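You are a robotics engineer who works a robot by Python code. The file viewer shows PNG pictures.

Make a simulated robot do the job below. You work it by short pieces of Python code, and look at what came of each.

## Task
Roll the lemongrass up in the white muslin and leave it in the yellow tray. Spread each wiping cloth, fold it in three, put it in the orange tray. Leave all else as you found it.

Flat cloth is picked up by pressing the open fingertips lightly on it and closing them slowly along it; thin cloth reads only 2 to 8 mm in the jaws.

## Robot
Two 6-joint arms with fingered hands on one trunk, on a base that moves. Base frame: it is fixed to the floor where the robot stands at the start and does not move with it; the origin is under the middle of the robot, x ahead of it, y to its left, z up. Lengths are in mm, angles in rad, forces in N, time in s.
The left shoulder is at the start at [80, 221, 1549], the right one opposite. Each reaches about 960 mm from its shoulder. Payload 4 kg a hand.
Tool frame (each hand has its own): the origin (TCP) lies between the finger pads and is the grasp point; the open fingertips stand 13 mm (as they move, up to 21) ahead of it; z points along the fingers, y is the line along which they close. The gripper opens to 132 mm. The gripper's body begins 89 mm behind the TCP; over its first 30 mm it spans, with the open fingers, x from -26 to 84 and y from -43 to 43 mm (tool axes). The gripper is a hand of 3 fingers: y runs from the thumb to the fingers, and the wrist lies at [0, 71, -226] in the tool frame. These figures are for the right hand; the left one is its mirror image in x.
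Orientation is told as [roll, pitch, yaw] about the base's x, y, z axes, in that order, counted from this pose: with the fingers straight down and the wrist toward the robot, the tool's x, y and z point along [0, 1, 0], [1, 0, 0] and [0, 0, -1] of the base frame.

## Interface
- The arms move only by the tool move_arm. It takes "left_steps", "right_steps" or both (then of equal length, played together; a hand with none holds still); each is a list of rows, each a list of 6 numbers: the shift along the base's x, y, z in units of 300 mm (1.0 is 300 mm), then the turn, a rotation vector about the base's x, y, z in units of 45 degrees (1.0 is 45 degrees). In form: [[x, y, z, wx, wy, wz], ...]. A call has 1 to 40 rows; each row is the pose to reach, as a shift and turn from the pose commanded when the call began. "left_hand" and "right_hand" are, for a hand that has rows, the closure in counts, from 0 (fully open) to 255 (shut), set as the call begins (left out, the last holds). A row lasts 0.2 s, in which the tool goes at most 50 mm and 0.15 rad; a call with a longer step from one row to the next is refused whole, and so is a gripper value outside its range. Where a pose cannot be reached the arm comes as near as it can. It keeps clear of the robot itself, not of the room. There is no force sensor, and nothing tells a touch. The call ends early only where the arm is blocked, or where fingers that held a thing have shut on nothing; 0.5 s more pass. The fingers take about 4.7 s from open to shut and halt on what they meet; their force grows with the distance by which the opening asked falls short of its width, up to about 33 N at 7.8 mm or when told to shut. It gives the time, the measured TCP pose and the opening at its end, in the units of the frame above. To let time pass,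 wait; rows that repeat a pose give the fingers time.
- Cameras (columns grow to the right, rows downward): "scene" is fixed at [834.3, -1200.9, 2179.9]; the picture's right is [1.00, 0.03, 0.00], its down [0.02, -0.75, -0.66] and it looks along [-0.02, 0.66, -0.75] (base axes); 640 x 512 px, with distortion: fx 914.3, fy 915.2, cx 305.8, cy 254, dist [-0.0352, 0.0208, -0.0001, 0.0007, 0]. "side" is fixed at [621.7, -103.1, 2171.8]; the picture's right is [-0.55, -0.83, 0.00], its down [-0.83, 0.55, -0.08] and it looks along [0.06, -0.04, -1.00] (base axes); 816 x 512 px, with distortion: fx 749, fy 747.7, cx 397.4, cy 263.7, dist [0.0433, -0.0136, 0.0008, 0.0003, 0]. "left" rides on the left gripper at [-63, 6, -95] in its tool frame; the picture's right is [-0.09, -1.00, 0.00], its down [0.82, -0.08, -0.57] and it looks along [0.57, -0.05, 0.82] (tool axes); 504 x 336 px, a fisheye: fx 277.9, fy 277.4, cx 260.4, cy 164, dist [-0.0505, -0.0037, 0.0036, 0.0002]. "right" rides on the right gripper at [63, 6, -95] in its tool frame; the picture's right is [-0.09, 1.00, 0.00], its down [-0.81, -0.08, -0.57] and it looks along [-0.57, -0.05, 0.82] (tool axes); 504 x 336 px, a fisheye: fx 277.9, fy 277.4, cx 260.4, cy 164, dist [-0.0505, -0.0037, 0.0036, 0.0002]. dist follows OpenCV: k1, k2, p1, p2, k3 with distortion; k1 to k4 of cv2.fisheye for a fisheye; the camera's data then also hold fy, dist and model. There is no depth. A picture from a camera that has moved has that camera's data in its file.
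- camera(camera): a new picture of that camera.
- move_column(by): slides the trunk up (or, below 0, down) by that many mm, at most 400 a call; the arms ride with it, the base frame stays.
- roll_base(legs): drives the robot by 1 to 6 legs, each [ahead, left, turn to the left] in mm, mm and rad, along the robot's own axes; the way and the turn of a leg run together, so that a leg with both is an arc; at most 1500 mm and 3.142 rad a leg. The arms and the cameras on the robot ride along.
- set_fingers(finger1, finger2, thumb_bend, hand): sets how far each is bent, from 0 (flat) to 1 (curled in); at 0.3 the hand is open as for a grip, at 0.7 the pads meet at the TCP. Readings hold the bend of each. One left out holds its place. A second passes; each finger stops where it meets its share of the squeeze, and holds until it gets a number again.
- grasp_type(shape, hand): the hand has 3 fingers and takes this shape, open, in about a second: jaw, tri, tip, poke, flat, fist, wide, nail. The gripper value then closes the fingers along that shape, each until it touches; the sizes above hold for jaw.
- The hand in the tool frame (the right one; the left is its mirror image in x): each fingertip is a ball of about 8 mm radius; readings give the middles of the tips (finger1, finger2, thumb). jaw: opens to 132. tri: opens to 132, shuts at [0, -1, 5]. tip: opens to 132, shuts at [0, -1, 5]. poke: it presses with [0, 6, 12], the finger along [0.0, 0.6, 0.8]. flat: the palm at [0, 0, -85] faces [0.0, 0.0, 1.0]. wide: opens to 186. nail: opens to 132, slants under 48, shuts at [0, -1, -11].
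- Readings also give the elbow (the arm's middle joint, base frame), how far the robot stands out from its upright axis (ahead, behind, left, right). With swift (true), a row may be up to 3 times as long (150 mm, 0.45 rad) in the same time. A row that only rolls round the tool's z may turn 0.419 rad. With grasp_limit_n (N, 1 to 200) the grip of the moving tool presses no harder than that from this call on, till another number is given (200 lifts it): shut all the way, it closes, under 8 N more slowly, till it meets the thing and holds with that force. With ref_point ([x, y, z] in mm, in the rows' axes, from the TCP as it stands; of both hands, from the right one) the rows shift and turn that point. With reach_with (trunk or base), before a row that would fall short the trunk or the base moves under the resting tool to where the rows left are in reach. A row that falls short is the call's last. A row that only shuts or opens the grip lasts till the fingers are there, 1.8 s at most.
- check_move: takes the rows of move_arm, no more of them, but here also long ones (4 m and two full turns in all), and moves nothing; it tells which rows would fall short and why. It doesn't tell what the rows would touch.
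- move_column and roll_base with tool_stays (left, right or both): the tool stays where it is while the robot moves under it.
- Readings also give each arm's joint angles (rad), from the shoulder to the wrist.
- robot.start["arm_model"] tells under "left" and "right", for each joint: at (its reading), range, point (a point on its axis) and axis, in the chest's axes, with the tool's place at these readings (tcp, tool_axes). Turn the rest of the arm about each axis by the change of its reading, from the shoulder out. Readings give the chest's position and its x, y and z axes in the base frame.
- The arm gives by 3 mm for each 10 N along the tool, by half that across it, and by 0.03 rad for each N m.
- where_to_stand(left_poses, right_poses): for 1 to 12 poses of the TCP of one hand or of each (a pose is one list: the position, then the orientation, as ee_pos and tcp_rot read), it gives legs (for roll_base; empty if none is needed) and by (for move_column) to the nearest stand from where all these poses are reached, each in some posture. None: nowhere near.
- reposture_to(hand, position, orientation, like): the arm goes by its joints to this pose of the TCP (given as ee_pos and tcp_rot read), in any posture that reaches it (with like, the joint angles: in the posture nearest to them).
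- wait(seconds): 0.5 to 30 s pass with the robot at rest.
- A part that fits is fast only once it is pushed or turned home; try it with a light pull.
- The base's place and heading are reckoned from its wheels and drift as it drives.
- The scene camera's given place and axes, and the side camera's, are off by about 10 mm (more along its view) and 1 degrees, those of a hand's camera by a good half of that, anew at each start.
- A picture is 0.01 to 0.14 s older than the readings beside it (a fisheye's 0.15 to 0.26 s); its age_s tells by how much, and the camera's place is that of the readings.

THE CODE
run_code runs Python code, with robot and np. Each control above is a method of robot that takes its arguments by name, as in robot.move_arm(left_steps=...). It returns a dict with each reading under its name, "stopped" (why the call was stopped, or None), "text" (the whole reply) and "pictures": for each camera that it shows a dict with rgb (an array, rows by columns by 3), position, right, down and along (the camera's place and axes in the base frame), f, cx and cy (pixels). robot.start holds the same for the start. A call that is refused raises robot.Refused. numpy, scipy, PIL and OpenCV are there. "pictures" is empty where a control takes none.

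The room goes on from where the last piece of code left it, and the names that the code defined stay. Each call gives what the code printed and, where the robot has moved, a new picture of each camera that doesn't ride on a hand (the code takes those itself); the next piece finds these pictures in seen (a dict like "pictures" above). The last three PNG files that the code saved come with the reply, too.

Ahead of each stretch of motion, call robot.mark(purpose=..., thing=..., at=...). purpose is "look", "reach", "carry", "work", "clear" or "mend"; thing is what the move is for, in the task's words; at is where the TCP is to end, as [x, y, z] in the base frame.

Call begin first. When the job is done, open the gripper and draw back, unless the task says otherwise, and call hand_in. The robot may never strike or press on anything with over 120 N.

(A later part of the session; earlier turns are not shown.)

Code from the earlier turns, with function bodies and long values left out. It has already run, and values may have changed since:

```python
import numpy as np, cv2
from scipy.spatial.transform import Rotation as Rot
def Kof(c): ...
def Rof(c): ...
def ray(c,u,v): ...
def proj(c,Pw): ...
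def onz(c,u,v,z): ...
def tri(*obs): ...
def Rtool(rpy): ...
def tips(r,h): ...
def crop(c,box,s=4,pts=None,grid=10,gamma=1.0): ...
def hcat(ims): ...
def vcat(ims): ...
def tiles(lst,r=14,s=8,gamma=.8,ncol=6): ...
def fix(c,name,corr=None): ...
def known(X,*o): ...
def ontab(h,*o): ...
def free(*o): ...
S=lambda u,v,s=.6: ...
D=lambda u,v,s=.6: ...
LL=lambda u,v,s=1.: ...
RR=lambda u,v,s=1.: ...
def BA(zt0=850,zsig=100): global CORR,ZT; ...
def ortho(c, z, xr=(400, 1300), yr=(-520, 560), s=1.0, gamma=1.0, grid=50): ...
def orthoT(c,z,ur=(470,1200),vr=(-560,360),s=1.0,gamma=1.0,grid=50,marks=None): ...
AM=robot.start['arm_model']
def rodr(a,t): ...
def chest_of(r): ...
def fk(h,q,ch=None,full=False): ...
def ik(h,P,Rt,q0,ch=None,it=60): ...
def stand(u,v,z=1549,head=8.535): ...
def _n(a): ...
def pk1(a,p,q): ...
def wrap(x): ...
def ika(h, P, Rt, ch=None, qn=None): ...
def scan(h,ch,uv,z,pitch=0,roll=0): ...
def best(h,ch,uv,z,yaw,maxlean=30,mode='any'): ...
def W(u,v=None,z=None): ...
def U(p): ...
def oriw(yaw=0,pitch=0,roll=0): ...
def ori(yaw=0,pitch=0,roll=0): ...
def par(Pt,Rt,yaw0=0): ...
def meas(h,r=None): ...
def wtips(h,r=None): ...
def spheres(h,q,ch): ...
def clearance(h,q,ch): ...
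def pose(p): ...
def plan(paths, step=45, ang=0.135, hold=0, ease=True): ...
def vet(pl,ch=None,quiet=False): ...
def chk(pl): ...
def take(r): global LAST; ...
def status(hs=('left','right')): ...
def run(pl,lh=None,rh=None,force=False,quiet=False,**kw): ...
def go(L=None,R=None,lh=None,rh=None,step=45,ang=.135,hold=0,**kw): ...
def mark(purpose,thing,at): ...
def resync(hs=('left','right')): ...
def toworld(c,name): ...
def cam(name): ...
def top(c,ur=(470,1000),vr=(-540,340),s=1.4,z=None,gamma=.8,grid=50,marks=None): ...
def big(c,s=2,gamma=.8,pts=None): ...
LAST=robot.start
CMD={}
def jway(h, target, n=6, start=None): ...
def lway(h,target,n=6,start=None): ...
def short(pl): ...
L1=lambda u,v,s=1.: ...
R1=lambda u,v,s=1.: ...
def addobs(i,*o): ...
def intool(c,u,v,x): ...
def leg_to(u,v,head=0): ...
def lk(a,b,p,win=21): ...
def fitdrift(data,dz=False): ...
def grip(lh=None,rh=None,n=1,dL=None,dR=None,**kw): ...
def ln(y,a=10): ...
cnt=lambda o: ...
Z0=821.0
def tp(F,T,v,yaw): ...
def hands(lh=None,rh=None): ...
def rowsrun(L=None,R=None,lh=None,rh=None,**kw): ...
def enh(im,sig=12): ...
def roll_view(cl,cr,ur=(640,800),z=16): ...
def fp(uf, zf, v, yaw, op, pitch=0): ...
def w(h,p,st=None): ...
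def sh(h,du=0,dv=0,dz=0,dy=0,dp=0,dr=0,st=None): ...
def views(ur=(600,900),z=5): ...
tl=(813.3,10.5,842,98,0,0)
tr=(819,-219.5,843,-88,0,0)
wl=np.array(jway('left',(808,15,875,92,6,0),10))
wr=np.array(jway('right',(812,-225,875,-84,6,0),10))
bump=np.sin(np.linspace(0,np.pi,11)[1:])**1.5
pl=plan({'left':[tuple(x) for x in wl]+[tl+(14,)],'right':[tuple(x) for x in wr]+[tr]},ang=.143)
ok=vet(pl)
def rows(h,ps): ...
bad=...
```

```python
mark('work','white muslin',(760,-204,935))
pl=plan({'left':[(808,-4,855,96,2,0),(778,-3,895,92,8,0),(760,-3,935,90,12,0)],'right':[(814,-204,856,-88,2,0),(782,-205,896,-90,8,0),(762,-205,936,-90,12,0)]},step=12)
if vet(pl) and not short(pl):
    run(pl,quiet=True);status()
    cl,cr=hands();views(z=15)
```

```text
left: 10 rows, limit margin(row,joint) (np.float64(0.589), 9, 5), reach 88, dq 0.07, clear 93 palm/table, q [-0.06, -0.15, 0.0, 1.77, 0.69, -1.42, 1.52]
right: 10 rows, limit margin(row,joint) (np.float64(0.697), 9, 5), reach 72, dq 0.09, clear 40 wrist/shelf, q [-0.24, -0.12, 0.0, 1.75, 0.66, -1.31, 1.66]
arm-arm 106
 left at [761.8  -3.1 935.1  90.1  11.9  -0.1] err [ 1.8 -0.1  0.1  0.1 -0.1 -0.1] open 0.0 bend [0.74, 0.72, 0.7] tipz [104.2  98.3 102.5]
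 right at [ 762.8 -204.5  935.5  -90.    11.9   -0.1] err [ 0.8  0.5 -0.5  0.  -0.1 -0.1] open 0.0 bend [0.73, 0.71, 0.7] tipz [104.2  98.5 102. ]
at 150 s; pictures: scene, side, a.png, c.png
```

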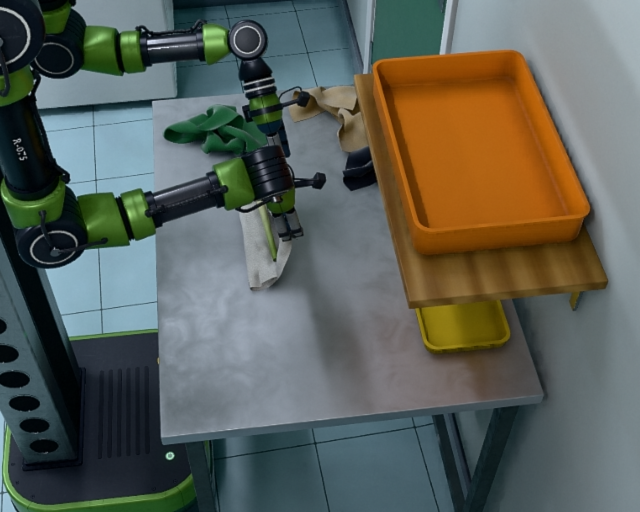

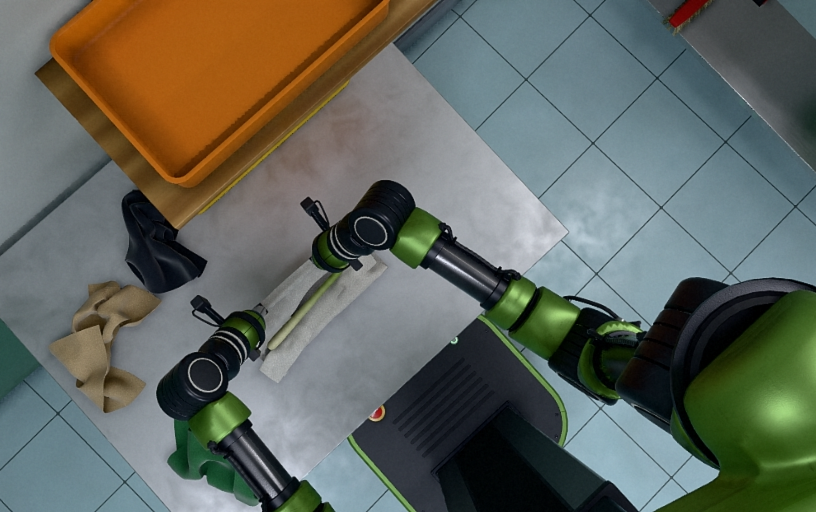

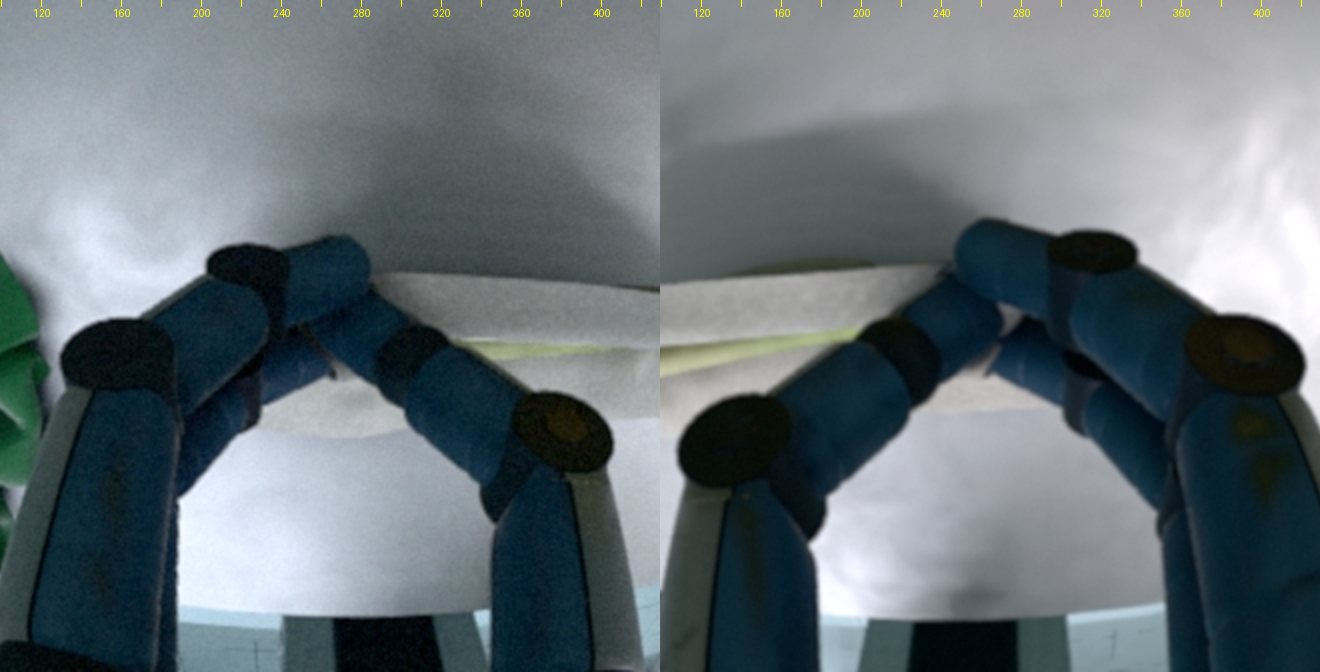

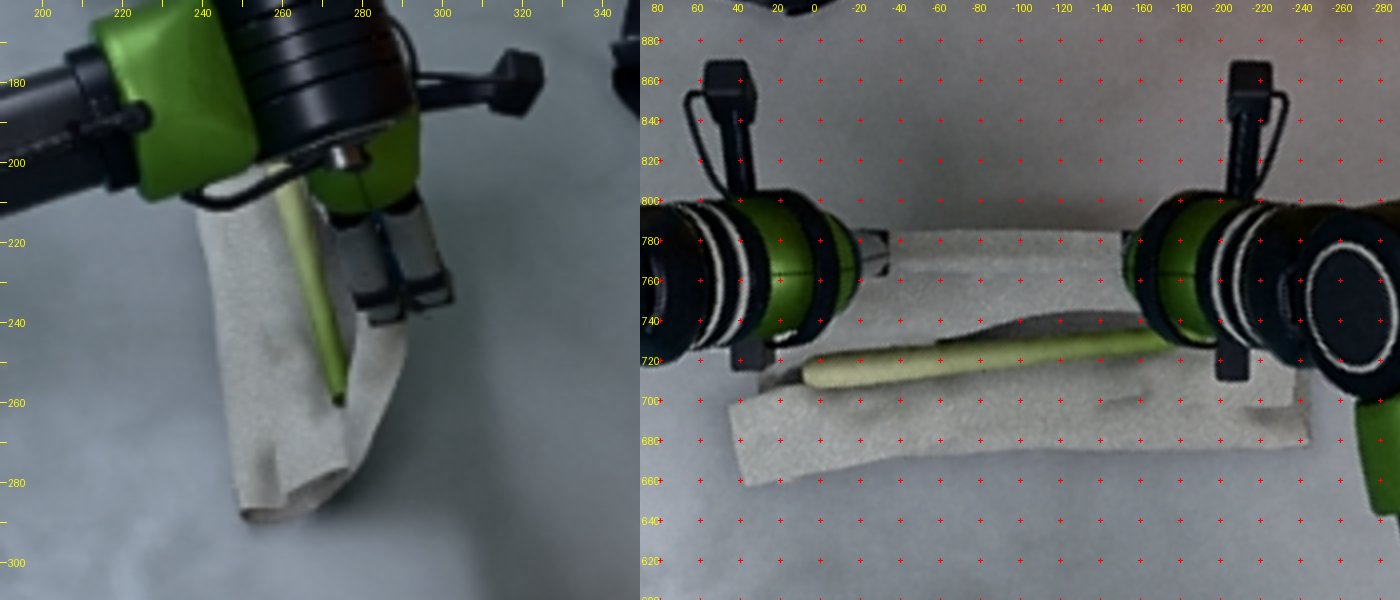

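```python
cs,cd=cam('scene'),cam('side')
vcat([big(cl,2,gamma=1).crop((400,200,1008,500)),big(cr,2,gamma=1).crop((0,200,608,500))]).save('a.png')
vcat([hcat([top(c,(640,800),(-260,60),2,z=ZT+z,grid=20,gamma=1) for c in(cd,cr)]) for z in(10,25,40)]).save('b.png')
hcat([enh(crop(cs,(230,190,305,300),8,gamma=1)),enh(crop(cd,(245,240,400,395),5,gamma=1))]).save('c.png')
```

```text
at 150 s; pictures: a.png, b.png, c.png
```

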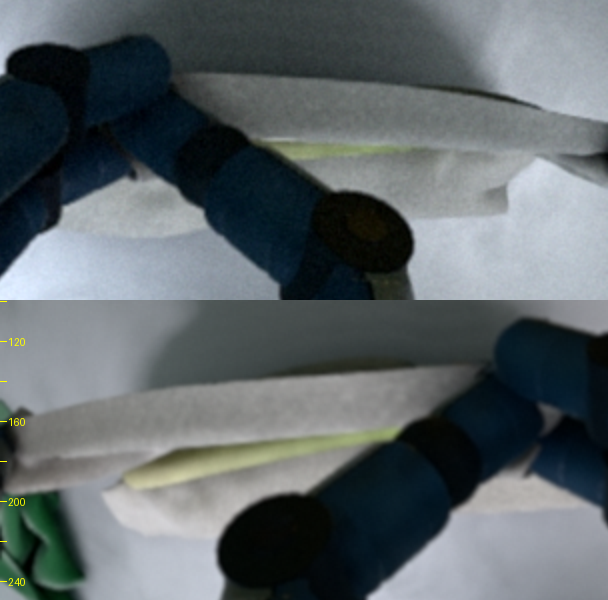

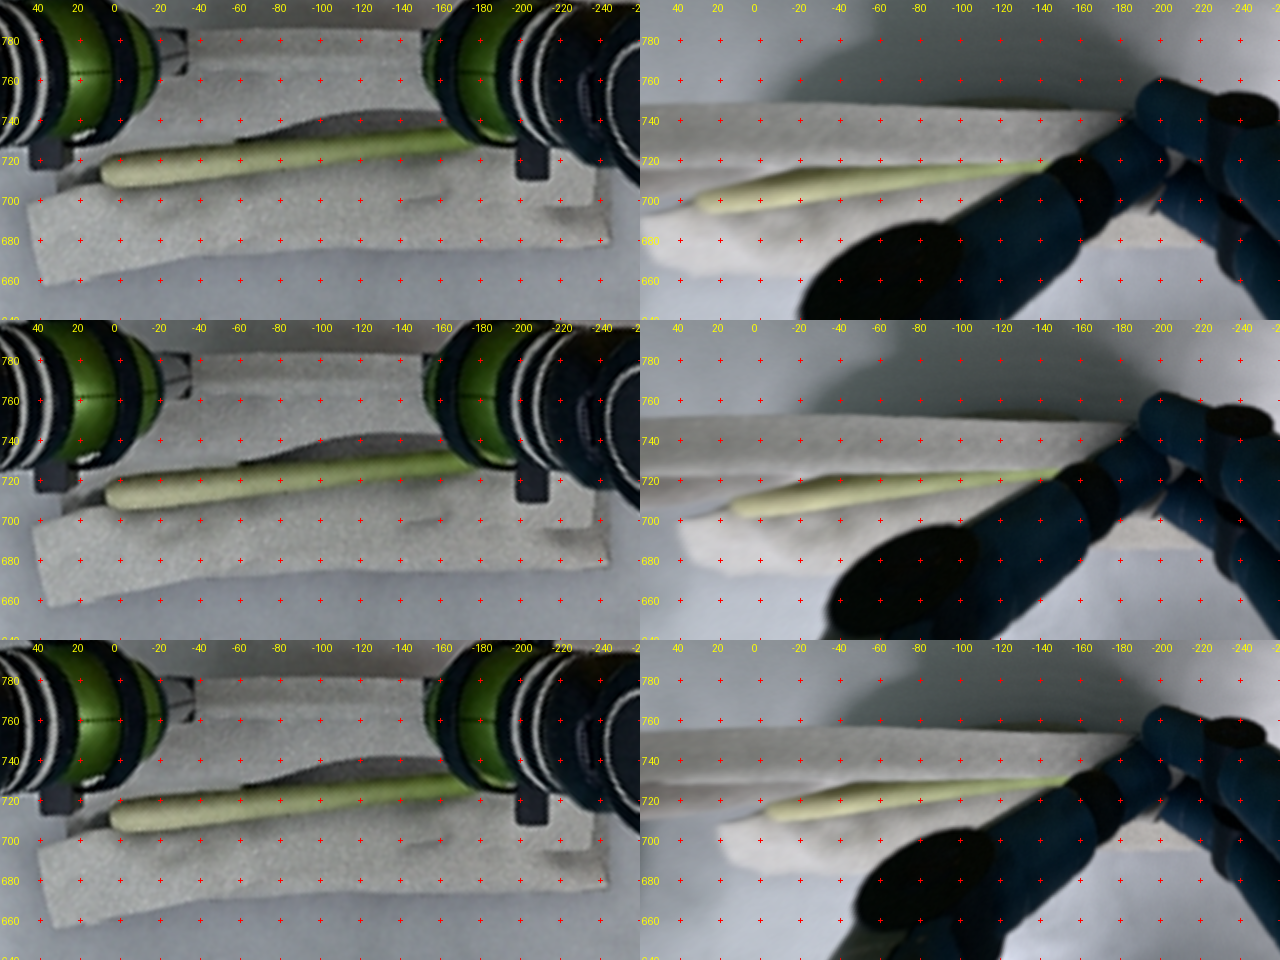

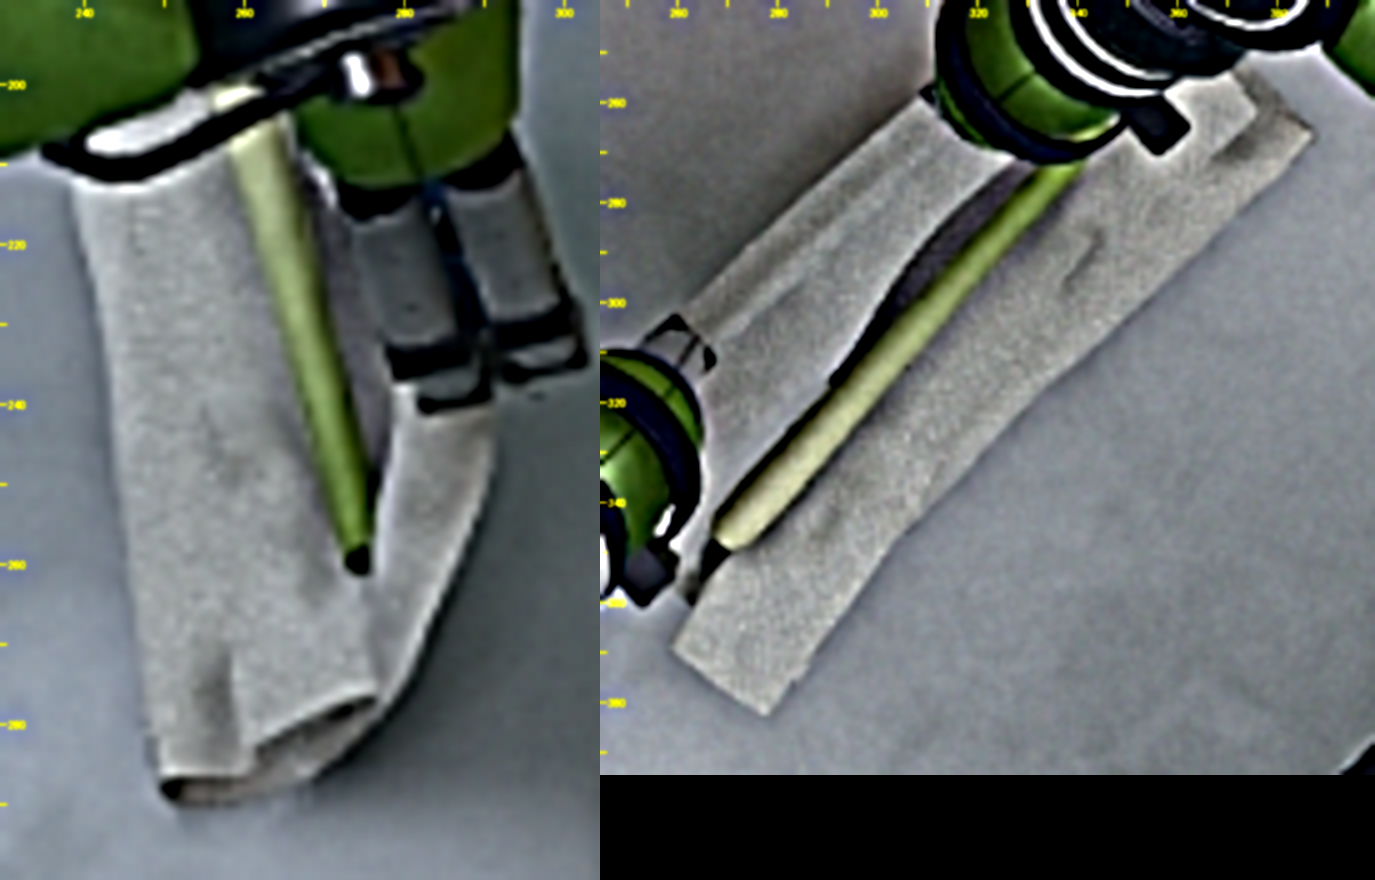

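```python
mark('mend','white muslin',(846,-204,837))
pl=plan({'left':[(790,-3,920,90,9,0),(822,-3,878,92,4,0),(838,-3,846,93,1,0),(842,-3,836.5,93,0,0)],'right':[(794,-205,921,-90,9,0),(827,-205,879,-90,4,0),(843,-205,847,-89,1,0),(847,-205,838,-89,0,0)]},step=12)
if vet(pl):
    run(pl,quiet=True);status()
    cl,cr=hands();views(z=10)
```

```text
left: 12 rows, limit margin(row,joint) (np.float64(0.575), 2, 5), reach 56, dq 0.09, clear 81 wrist/shelf, q [-0.04, 0.27, 0.0, 1.01, 0.73, -1.28, 1.45]
right: 12 rows, limit margin(row,joint) (np.float64(0.675), 2, 5), reach 45, dq 0.10, clear 20 wrist/shelf, q [-0.17, 0.33, 0.0, 0.92, 0.74, -1.23, 1.47]
arm-arm 108
 left at [843.7  -3.7 836.4  92.9  -0.3  -0. ] err [ 1.7 -0.7 -0.1 -0.1 -0.3 -0. ] open 0.0 bend [0.74, 0.72, 0.7] tipz [2.8 1.8 3.7]
 right at [ 847.5 -204.1  837.4  -89.1   -0.1   -0.2] err [ 0.5  0.9 -0.6 -0.1 -0.1 -0.2] open 0.0 bend [0.73, 0.71, 0.7] tipz [3.4 3.  3.8]
at 153 s; pictures: scene, side, a.png, c.png
```

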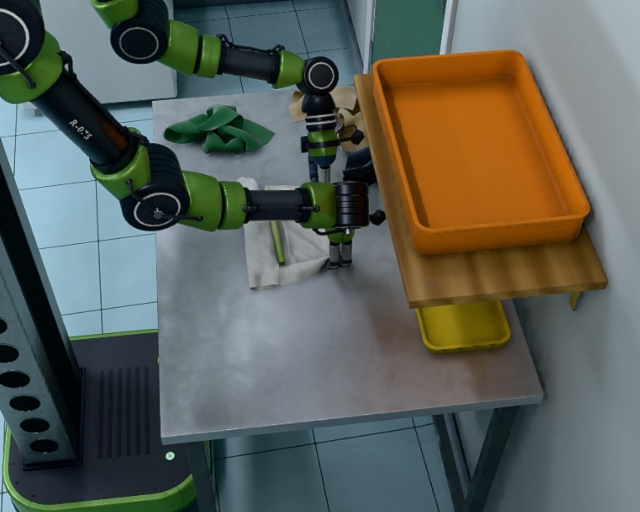

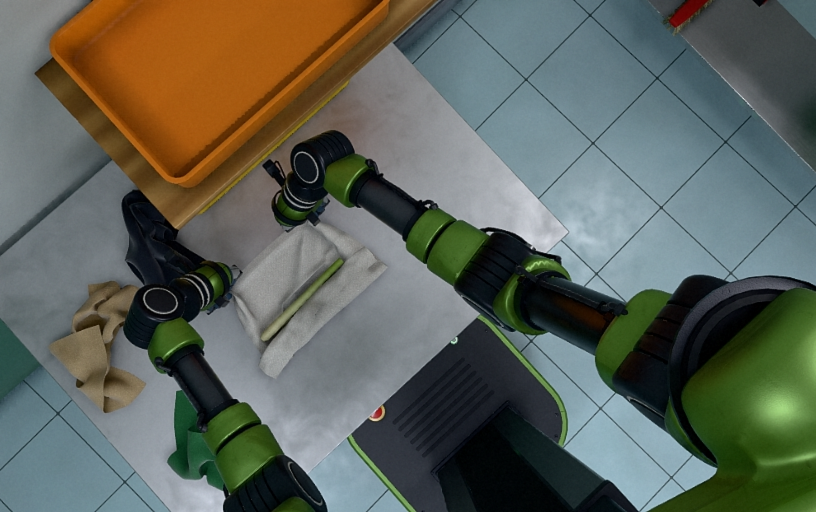

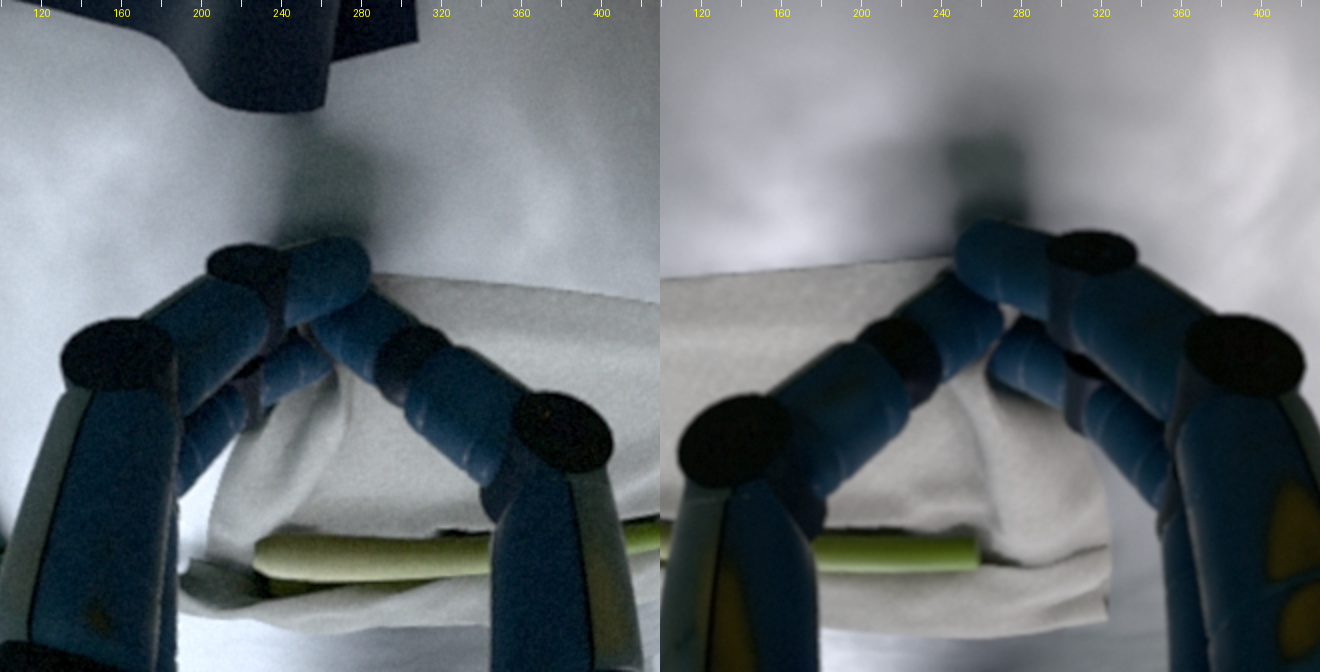

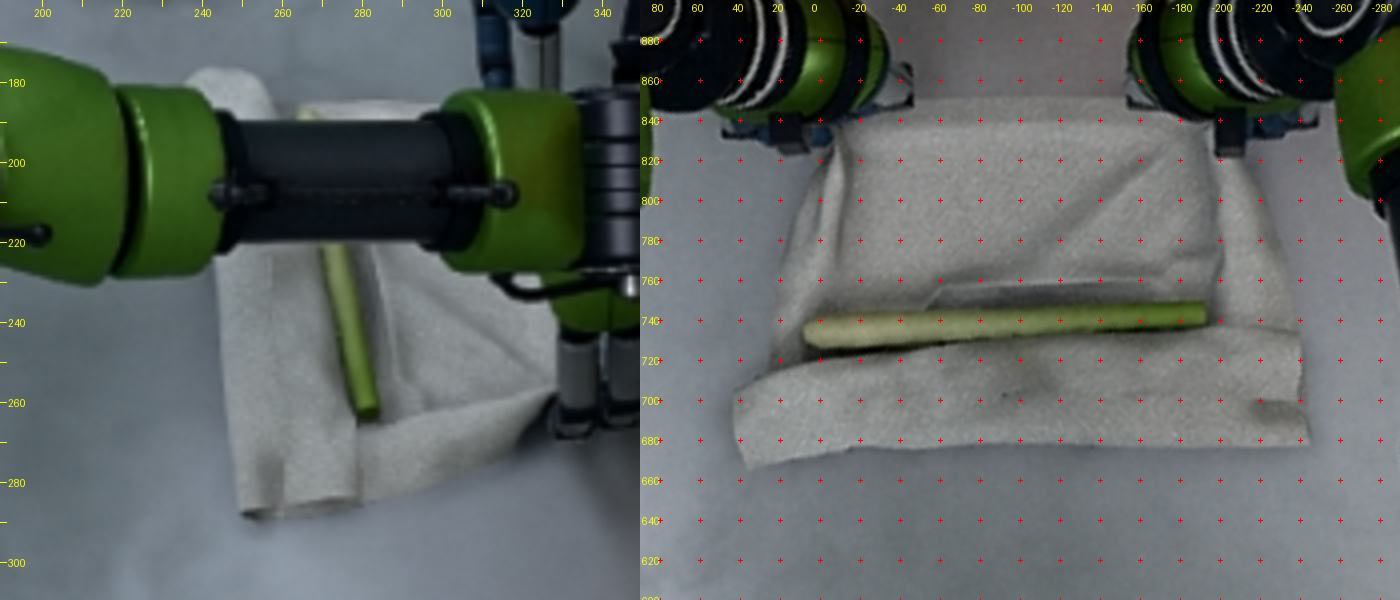

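```python
status()
cl,cr=hands()
import inspect
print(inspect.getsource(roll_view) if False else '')
roll_view(cl,cr,(620,900),Z0+8)
```

```text
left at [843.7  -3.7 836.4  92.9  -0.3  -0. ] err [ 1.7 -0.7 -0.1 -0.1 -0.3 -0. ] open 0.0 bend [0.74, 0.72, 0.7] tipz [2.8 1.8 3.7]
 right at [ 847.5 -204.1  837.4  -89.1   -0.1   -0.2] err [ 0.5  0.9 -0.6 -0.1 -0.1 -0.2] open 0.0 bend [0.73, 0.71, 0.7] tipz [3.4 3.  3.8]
at 153 s; pictures: a.png, b.png, c.png
```

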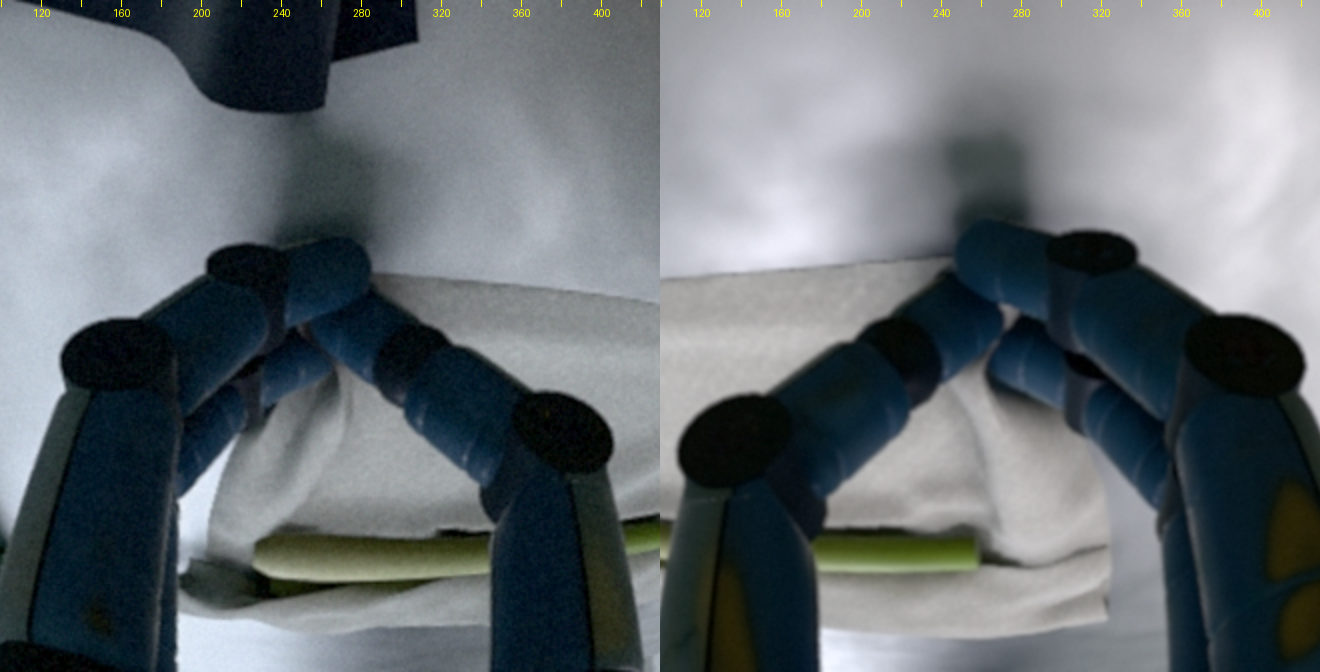

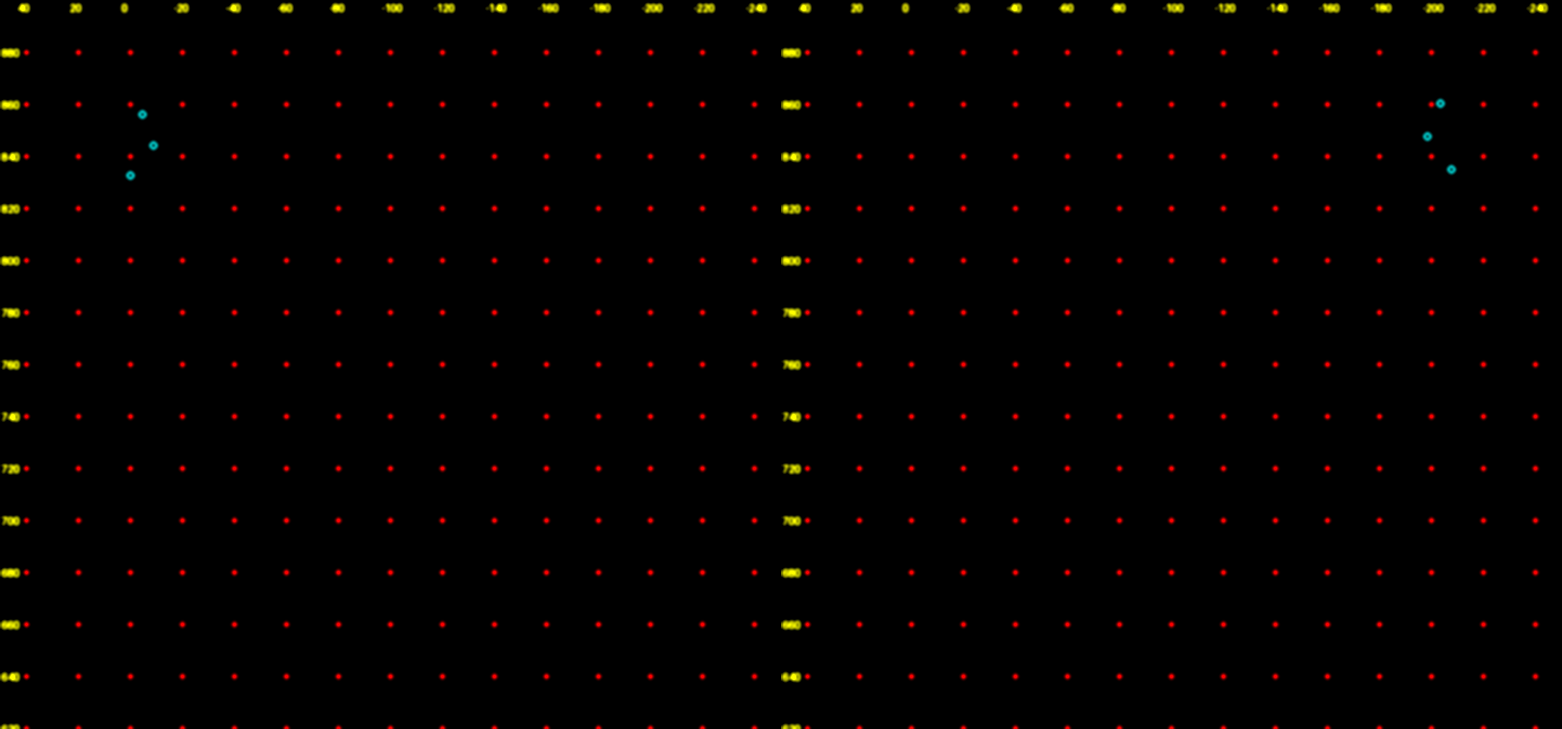

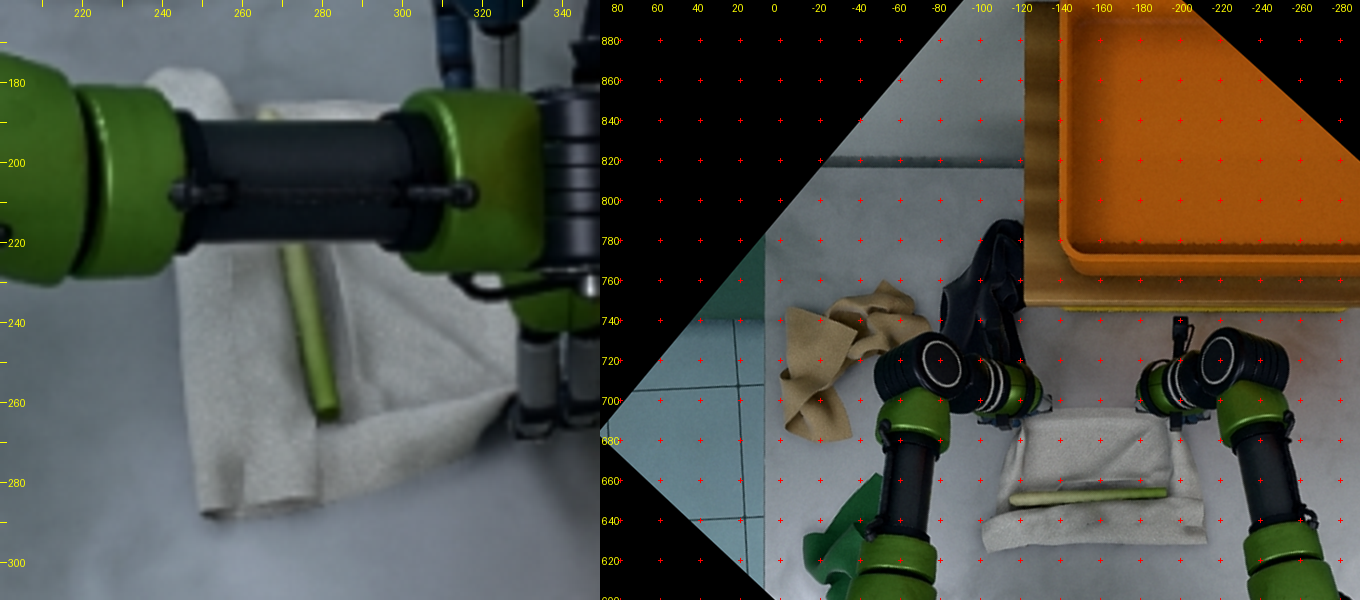

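```python
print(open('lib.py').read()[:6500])
cs=cam('side');cc=cam('scene')
hcat([top(cs,(640,900),(-280,80),2.4,Z0+10,1.0,20),top(cc,(640,900),(-280,80),2.4,Z0+10,1.0,20)]).save('a.png')
roll_view(cl,cr,(640,880),10)
```

```text
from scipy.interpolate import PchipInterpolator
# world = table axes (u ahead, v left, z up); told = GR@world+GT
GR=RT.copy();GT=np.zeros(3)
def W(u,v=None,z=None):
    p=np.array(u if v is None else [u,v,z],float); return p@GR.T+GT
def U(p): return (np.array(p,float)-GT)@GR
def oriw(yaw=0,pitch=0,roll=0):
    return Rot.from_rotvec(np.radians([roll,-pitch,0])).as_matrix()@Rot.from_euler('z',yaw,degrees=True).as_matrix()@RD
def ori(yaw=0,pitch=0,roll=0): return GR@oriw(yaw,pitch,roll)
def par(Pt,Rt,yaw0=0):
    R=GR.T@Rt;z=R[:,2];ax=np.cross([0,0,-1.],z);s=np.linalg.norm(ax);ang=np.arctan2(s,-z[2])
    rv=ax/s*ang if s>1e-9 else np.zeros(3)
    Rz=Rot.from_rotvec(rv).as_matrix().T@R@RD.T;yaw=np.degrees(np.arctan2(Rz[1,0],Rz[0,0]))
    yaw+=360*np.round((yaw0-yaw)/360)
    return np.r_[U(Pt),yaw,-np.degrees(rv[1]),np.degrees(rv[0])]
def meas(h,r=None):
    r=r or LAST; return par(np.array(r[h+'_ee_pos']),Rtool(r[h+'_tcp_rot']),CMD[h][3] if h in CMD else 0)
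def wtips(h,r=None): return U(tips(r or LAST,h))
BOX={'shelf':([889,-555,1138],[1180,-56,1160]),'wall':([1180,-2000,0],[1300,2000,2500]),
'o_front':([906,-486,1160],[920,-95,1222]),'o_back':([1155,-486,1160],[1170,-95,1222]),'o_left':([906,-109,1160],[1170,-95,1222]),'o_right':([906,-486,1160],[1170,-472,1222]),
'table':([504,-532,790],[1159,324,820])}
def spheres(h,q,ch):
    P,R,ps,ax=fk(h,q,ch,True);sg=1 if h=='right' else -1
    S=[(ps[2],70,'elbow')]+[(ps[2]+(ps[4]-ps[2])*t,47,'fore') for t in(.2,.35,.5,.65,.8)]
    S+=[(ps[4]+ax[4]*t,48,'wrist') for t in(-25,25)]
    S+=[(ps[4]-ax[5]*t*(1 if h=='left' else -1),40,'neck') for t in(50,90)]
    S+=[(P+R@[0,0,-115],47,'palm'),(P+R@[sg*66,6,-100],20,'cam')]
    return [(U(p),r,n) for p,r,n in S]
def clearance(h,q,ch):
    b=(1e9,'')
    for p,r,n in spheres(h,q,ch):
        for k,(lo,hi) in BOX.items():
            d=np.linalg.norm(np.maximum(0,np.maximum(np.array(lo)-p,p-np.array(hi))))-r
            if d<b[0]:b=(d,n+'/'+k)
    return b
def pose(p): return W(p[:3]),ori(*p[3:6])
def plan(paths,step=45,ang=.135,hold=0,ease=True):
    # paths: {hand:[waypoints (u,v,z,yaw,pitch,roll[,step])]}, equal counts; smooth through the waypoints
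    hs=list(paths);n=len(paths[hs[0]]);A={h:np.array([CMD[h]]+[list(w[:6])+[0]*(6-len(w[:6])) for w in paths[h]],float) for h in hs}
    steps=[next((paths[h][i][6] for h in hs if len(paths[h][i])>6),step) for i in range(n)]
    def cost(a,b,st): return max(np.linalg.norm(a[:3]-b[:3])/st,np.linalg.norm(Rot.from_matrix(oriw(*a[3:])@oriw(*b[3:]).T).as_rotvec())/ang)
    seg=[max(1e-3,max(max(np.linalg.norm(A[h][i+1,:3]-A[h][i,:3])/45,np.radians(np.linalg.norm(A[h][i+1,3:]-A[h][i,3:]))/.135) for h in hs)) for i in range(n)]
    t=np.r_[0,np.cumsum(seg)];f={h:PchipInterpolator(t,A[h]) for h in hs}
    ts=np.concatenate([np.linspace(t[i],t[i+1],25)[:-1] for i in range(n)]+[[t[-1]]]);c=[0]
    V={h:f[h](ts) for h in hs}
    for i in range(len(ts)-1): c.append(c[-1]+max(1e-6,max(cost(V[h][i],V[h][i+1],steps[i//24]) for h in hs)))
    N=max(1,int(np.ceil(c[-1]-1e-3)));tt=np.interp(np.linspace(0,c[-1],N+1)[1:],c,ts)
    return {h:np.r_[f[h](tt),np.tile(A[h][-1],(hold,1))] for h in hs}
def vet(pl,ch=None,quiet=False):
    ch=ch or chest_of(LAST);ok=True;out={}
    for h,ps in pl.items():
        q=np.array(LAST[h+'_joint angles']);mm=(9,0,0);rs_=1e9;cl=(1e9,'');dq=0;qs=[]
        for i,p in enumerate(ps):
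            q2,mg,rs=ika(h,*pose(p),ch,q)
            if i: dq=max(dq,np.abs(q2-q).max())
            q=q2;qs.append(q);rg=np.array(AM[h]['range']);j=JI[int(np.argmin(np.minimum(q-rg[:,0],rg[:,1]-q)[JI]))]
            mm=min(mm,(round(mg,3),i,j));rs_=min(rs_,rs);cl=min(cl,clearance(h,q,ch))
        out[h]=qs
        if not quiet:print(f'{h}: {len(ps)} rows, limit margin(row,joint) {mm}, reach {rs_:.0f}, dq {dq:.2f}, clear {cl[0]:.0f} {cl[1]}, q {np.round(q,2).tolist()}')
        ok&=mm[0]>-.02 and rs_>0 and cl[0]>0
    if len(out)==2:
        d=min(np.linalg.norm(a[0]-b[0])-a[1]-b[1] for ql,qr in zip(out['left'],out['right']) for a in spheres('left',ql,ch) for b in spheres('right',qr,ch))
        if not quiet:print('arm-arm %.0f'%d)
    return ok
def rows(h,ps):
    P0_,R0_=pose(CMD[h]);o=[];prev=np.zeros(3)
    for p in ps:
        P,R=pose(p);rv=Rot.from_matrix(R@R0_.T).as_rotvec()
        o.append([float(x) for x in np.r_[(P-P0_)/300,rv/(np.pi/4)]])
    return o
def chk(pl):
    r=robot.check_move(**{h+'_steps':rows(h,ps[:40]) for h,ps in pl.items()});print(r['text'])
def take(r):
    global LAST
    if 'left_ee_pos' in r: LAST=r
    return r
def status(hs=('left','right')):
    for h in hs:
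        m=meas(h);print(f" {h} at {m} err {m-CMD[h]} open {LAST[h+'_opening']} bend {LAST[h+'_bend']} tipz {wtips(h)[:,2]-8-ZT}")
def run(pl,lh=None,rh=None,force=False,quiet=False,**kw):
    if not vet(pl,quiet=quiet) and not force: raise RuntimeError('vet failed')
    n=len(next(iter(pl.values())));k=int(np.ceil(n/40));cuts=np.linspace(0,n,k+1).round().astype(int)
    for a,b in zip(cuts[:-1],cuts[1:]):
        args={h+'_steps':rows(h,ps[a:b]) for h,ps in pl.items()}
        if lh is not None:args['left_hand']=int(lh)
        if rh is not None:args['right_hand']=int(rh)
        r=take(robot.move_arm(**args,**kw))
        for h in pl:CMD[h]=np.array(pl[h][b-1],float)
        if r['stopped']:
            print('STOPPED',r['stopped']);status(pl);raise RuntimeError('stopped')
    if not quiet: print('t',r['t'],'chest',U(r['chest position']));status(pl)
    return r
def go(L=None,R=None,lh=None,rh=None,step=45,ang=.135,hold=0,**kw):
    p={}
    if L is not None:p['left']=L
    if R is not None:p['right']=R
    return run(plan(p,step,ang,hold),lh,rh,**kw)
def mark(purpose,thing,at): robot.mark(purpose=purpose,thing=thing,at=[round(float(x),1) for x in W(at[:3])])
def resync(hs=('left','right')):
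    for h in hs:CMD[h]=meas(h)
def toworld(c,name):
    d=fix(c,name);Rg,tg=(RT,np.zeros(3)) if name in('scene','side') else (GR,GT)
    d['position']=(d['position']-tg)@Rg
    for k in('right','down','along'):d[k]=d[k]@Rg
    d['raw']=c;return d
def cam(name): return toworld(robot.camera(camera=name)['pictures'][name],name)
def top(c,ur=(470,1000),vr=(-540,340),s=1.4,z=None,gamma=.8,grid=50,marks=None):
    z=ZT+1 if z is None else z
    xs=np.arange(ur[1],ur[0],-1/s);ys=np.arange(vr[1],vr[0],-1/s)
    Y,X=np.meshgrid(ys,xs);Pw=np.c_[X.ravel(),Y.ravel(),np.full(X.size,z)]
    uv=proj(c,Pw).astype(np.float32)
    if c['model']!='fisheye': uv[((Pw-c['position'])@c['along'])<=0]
at 153 s; pictures: a.png, b.png, c.png
```

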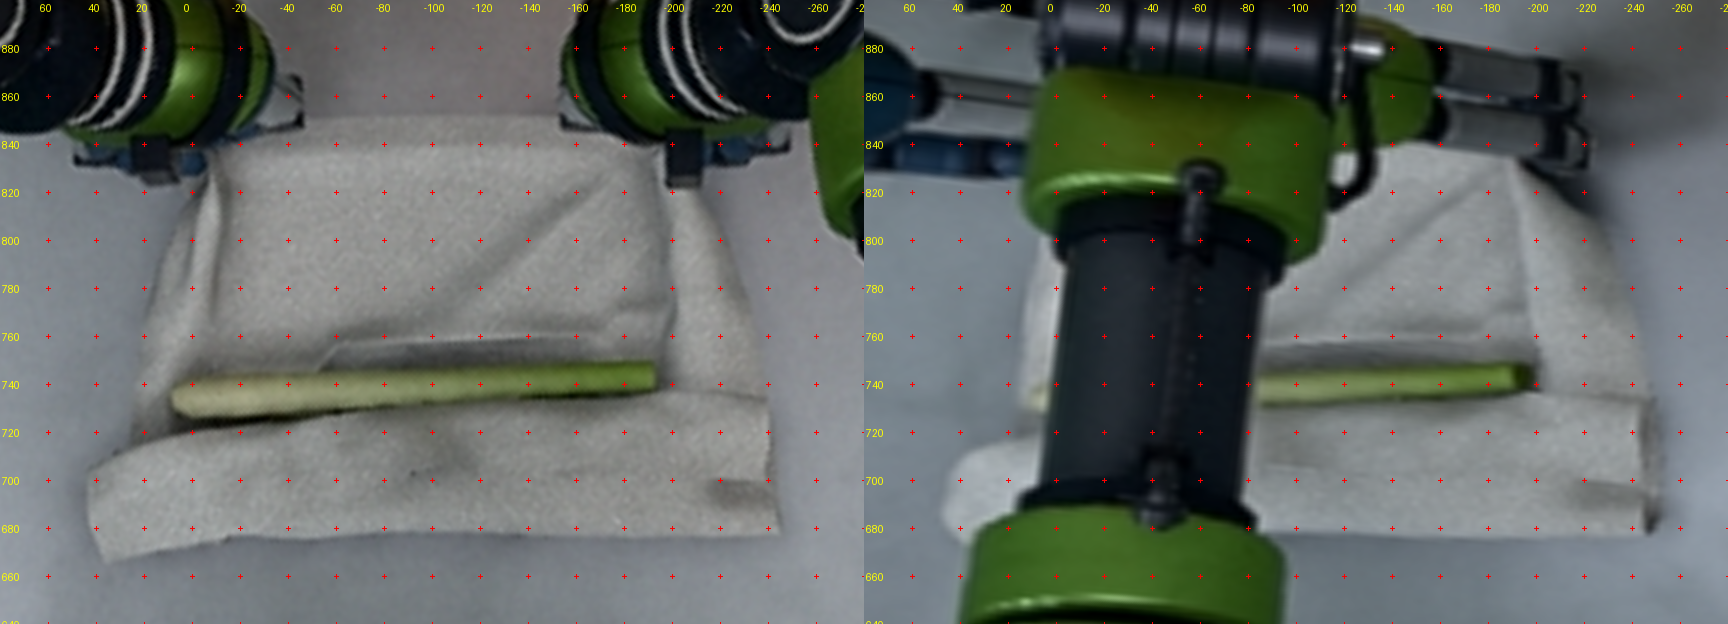

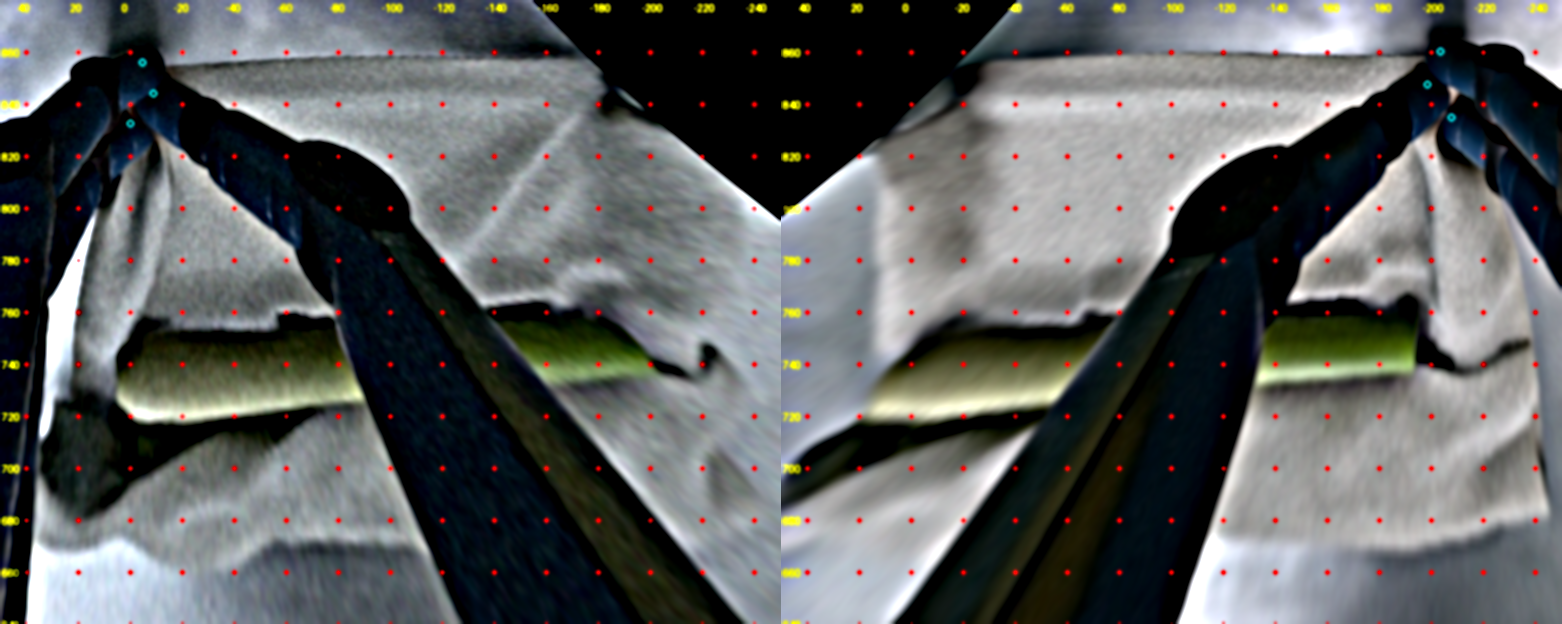

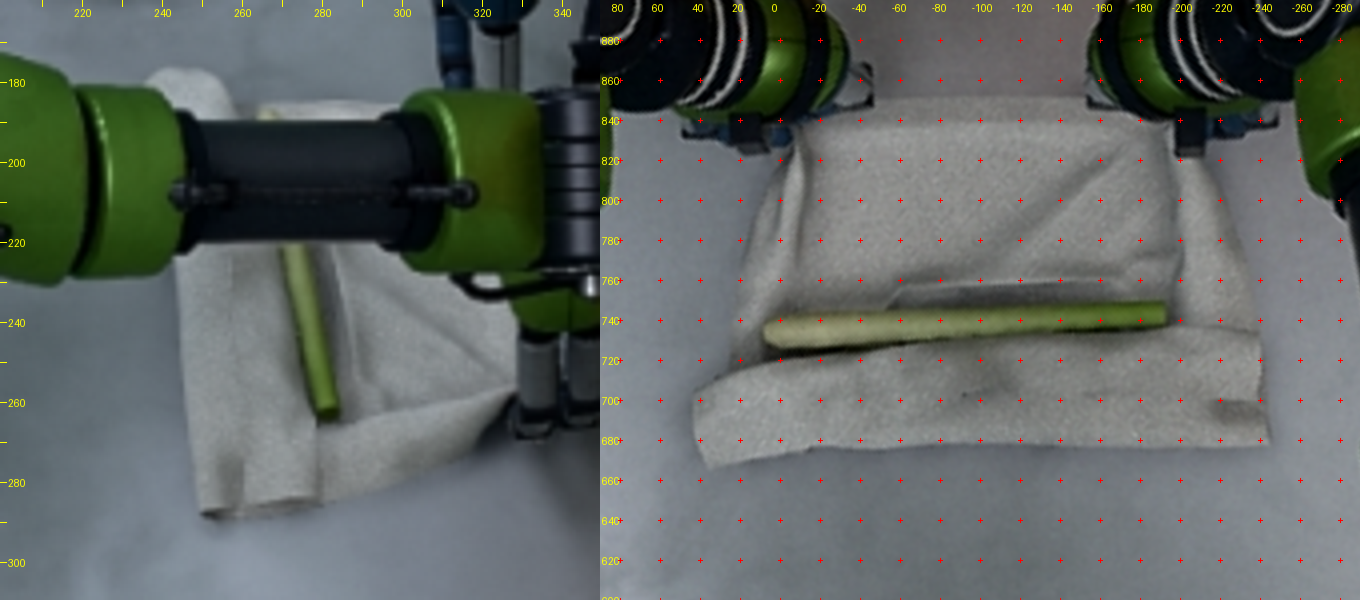

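```python
ch=chest_of(LAST)
for h,v,sg in(('left',5,1),('right',-200,-1)):
    for yaw in(0,20,35):
        for pitch in(-20,-10,0,10):
            o=[]
            for roll in(10,0,-10,-20):
                q,mg,rs=ika(h,*pose(np.array([700,v,850,sg*yaw,pitch,sg*roll])),ch,np.array(LAST[h+'_joint angles']))
                q2,mg2,rs=ika(h,*pose(np.array([750,v,890,sg*yaw,pitch,sg*roll])),ch,np.array(LAST[h+'_joint angles']))
                o.append((round(mg,2),round(mg2,2)))
            print(h,yaw,pitch,o)
print(LAST['left_joint angles'],LAST['right_joint angles']);print(AM['left']['range'])
print(wtips('left'),wtips('right'))
vcat([crop(cs,(340,250,560,440),4,gamma=1.2)]).save('a.png')
enh(crop(cc,(225,160,345,300),7,gamma=1.2)).save('b.png')
```

```text
left 0 -20 [(np.float64(-0.17), np.float64(-0.22)), (np.float64(-0.18), np.float64(-0.24)), (np.float64(-0.18), np.float64(-0.24)), (np.float64(-0.16), np.float64(-0.22))]
left 0 -10 [(np.float64(-0.15), np.float64(-0.23)), (np.float64(-0.15), np.float64(-0.23)), (np.float64(-0.14), np.float64(-0.22)), (np.float64(-0.13), np.float64(-0.21))]
left 0 0 [(np.float64(-0.07), np.float64(-0.16)), (np.float64(-0.05), np.float64(-0.15)), (np.float64(-0.04), np.float64(-0.14)), (np.float64(-0.04), np.float64(-0.13))]
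left 0 10 [(np.float64(0.05), np.float64(-0.05)), (np.float64(0.08), np.float64(-0.03)), (np.float64(0.09), np.float64(-0.02)), (np.float64(0.09), np.float64(-0.01))]
left 20 -20 [(np.float64(-0.11), np.float64(-0.18)), (np.float64(-0.13), np.float64(-0.2)), (np.float64(-0.14), np.float64(-0.2)), (np.float64(-0.14), np.float64(-0.2))]
left 20 -10 [(np.float64(-0.07), np.float64(-0.16)), (np.float64(-0.09), np.float64(-0.17)), (np.float64(-0.1), np.float64(-0.17)), (np.float64(-0.11), np.float64(-0.18))]
left 20 0 [(np.float64(0.02), np.float64(-0.08)), (np.float64(0.01), np.float64(-0.08)), (np.float64(-0.0), np.float64(-0.09)), (np.float64(-0.02), np.float64(-0.1))]
left 20 10 [(np.float64(0.15), np.float64(0.04)), (np.float64(0.15), np.float64(0.04)), (np.float64(0.13), np.float64(0.03)), (np.float64(0.1), np.float64(0.01))]
left 35 -20 [(np.float64(-0.04), np.float64(-0.11)), (np.float64(-0.07), np.float64(-0.13)), (np.float64(-0.09), np.float64(-0.14)), (np.float64(-0.1), np.float64(-0.15))]
left 35 -10 [(np.float64(0.01), np.float64(-0.07)), (np.float64(-0.01), np.float64(-0.09)), (np.float64(-0.03), np.float64(-0.1)), (np.float64(-0.06), np.float64(-0.12))]
left 35 0 [(np.float64(0.11), np.float64(0.02)), (np.float64(0.1), np.float64(0.0)), (np.float64(0.06), np.float64(-0.02)), (np.float64(0.03), np.float64(-0.05))]
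left 35 10 [(np.float64(0.25), np.float64(0.14)), (np.float64(0.23), np.float64(0.13)), (np.float64(0.2), np.float64(0.1)), (np.float64(0.14), np.float64(0.06))]
right 0 -20 [(np.float64(-0.04), np.float64(-0.05)), (np.float64(-0.09), np.float64(-0.14)), (np.float64(-0.1), np.float64(-0.16)), (np.float64(-0.09), np.float64(-0.15))]
right 0 -10 [(np.float64(-0.08), np.float64(-0.16)), (np.float64(-0.08), np.float64(-0.16)), (np.float64(-0.07), np.float64(-0.15)), (np.float64(-0.06), np.float64(-0.14))]
right 0 0 [(np.float64(-0.02), np.float64(-0.11)), (np.float64(-0.0), np.float64(-0.1)), (np.float64(0.02), np.float64(-0.08)), (np.float64(0.03), np.float64(-0.06))]
right 0 10 [(np.float64(0.08), np.float64(-0.02)), (np.float64(0.12), np.float64(0.01)), (np.float64(0.15), np.float64(0.04)), (np.float64(0.17), np.float64(0.06))]
right 20 -20 [(np.float64(-0.01), np.float64(-0.06)), (np.float64(-0.04), np.float64(-0.1)), (np.float64(-0.05), np.float64(-0.11)), (np.float64(-0.05), np.float64(-0.11))]
right 20 -10 [(np.float64(0.01), np.float64(-0.07)), (np.float64(-0.0), np.float64(-0.08)), (np.float64(-0.01), np.float64(-0.09)), (np.float64(-0.01), np.float64(-0.09))]
right 20 0 [(np.float64(0.09), np.float64(-0.01)), (np.float64(0.09), np.float64(-0.01)), (np.float64(0.09), np.float64(-0.0)), (np.float64(0.08), np.float64(-0.01))]
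right 20 10 [(np.float64(0.2), np.float64(0.09)), (np.float64(0.22), np.float64(0.11)), (np.float64(0.23), np.float64(0.12)), (np.float64(0.21), np.float64(0.11))]
right 35 -20 [(np.float64(0.06), np.float64(-0.0)), (np.float64(0.04), np.float64(-0.03)), (np.float64(0.02), np.float64(-0.04)), (np.float64(0.0), np.float64(-0.05))]
right 35 -10 [(np.float64(0.1), np.float64(0.02)), (np.float64(0.09), np.float64(0.01)), (np.float64(0.08), np.float64(-0.0)), (np.float64(0.05), np.float64(-0.02))]
right 35 0 [(np.float64(0.19), np.float64(0.09)), (np.float64(0.19), np.float64(0.09)), (np.float64(0.18), np.float64(0.09)), (np.float64(0.15), np.float64(0.07))]
right 35 10 [(np.float64(0.32), np.float64(0.21)), (np.float64(0.33), np.float64(0.21)), (np.float64(0.31), np.float64(0.21)), (np.float64(0.28), np.float64(0.19))]
[-0.04, 0.253, 0.0, 1.033, 0.728, -1.297, 1.456] [-0.18, 0.307, 0.0, 0.96, 0.733, -1.236, 1.491]
[[-1.8675, 1.8675], [-1.15192, 2.16421], [0.0, 0.0], [0.03491, 2.56563], [-2.86234, 2.86234], [-2.00713, 2.00713], [-3.00197, 3.00197]]
[[856.1  -4.7 832.6]
 [832.5  -0.3 831.7]
 [844.   -8.9 833.6]] [[ 860.  -203.5  833.3]
 [ 835.  -207.8  832.8]
 [ 847.5 -198.7  833.7]]
at 153 s; pictures: a.png, b.png
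```

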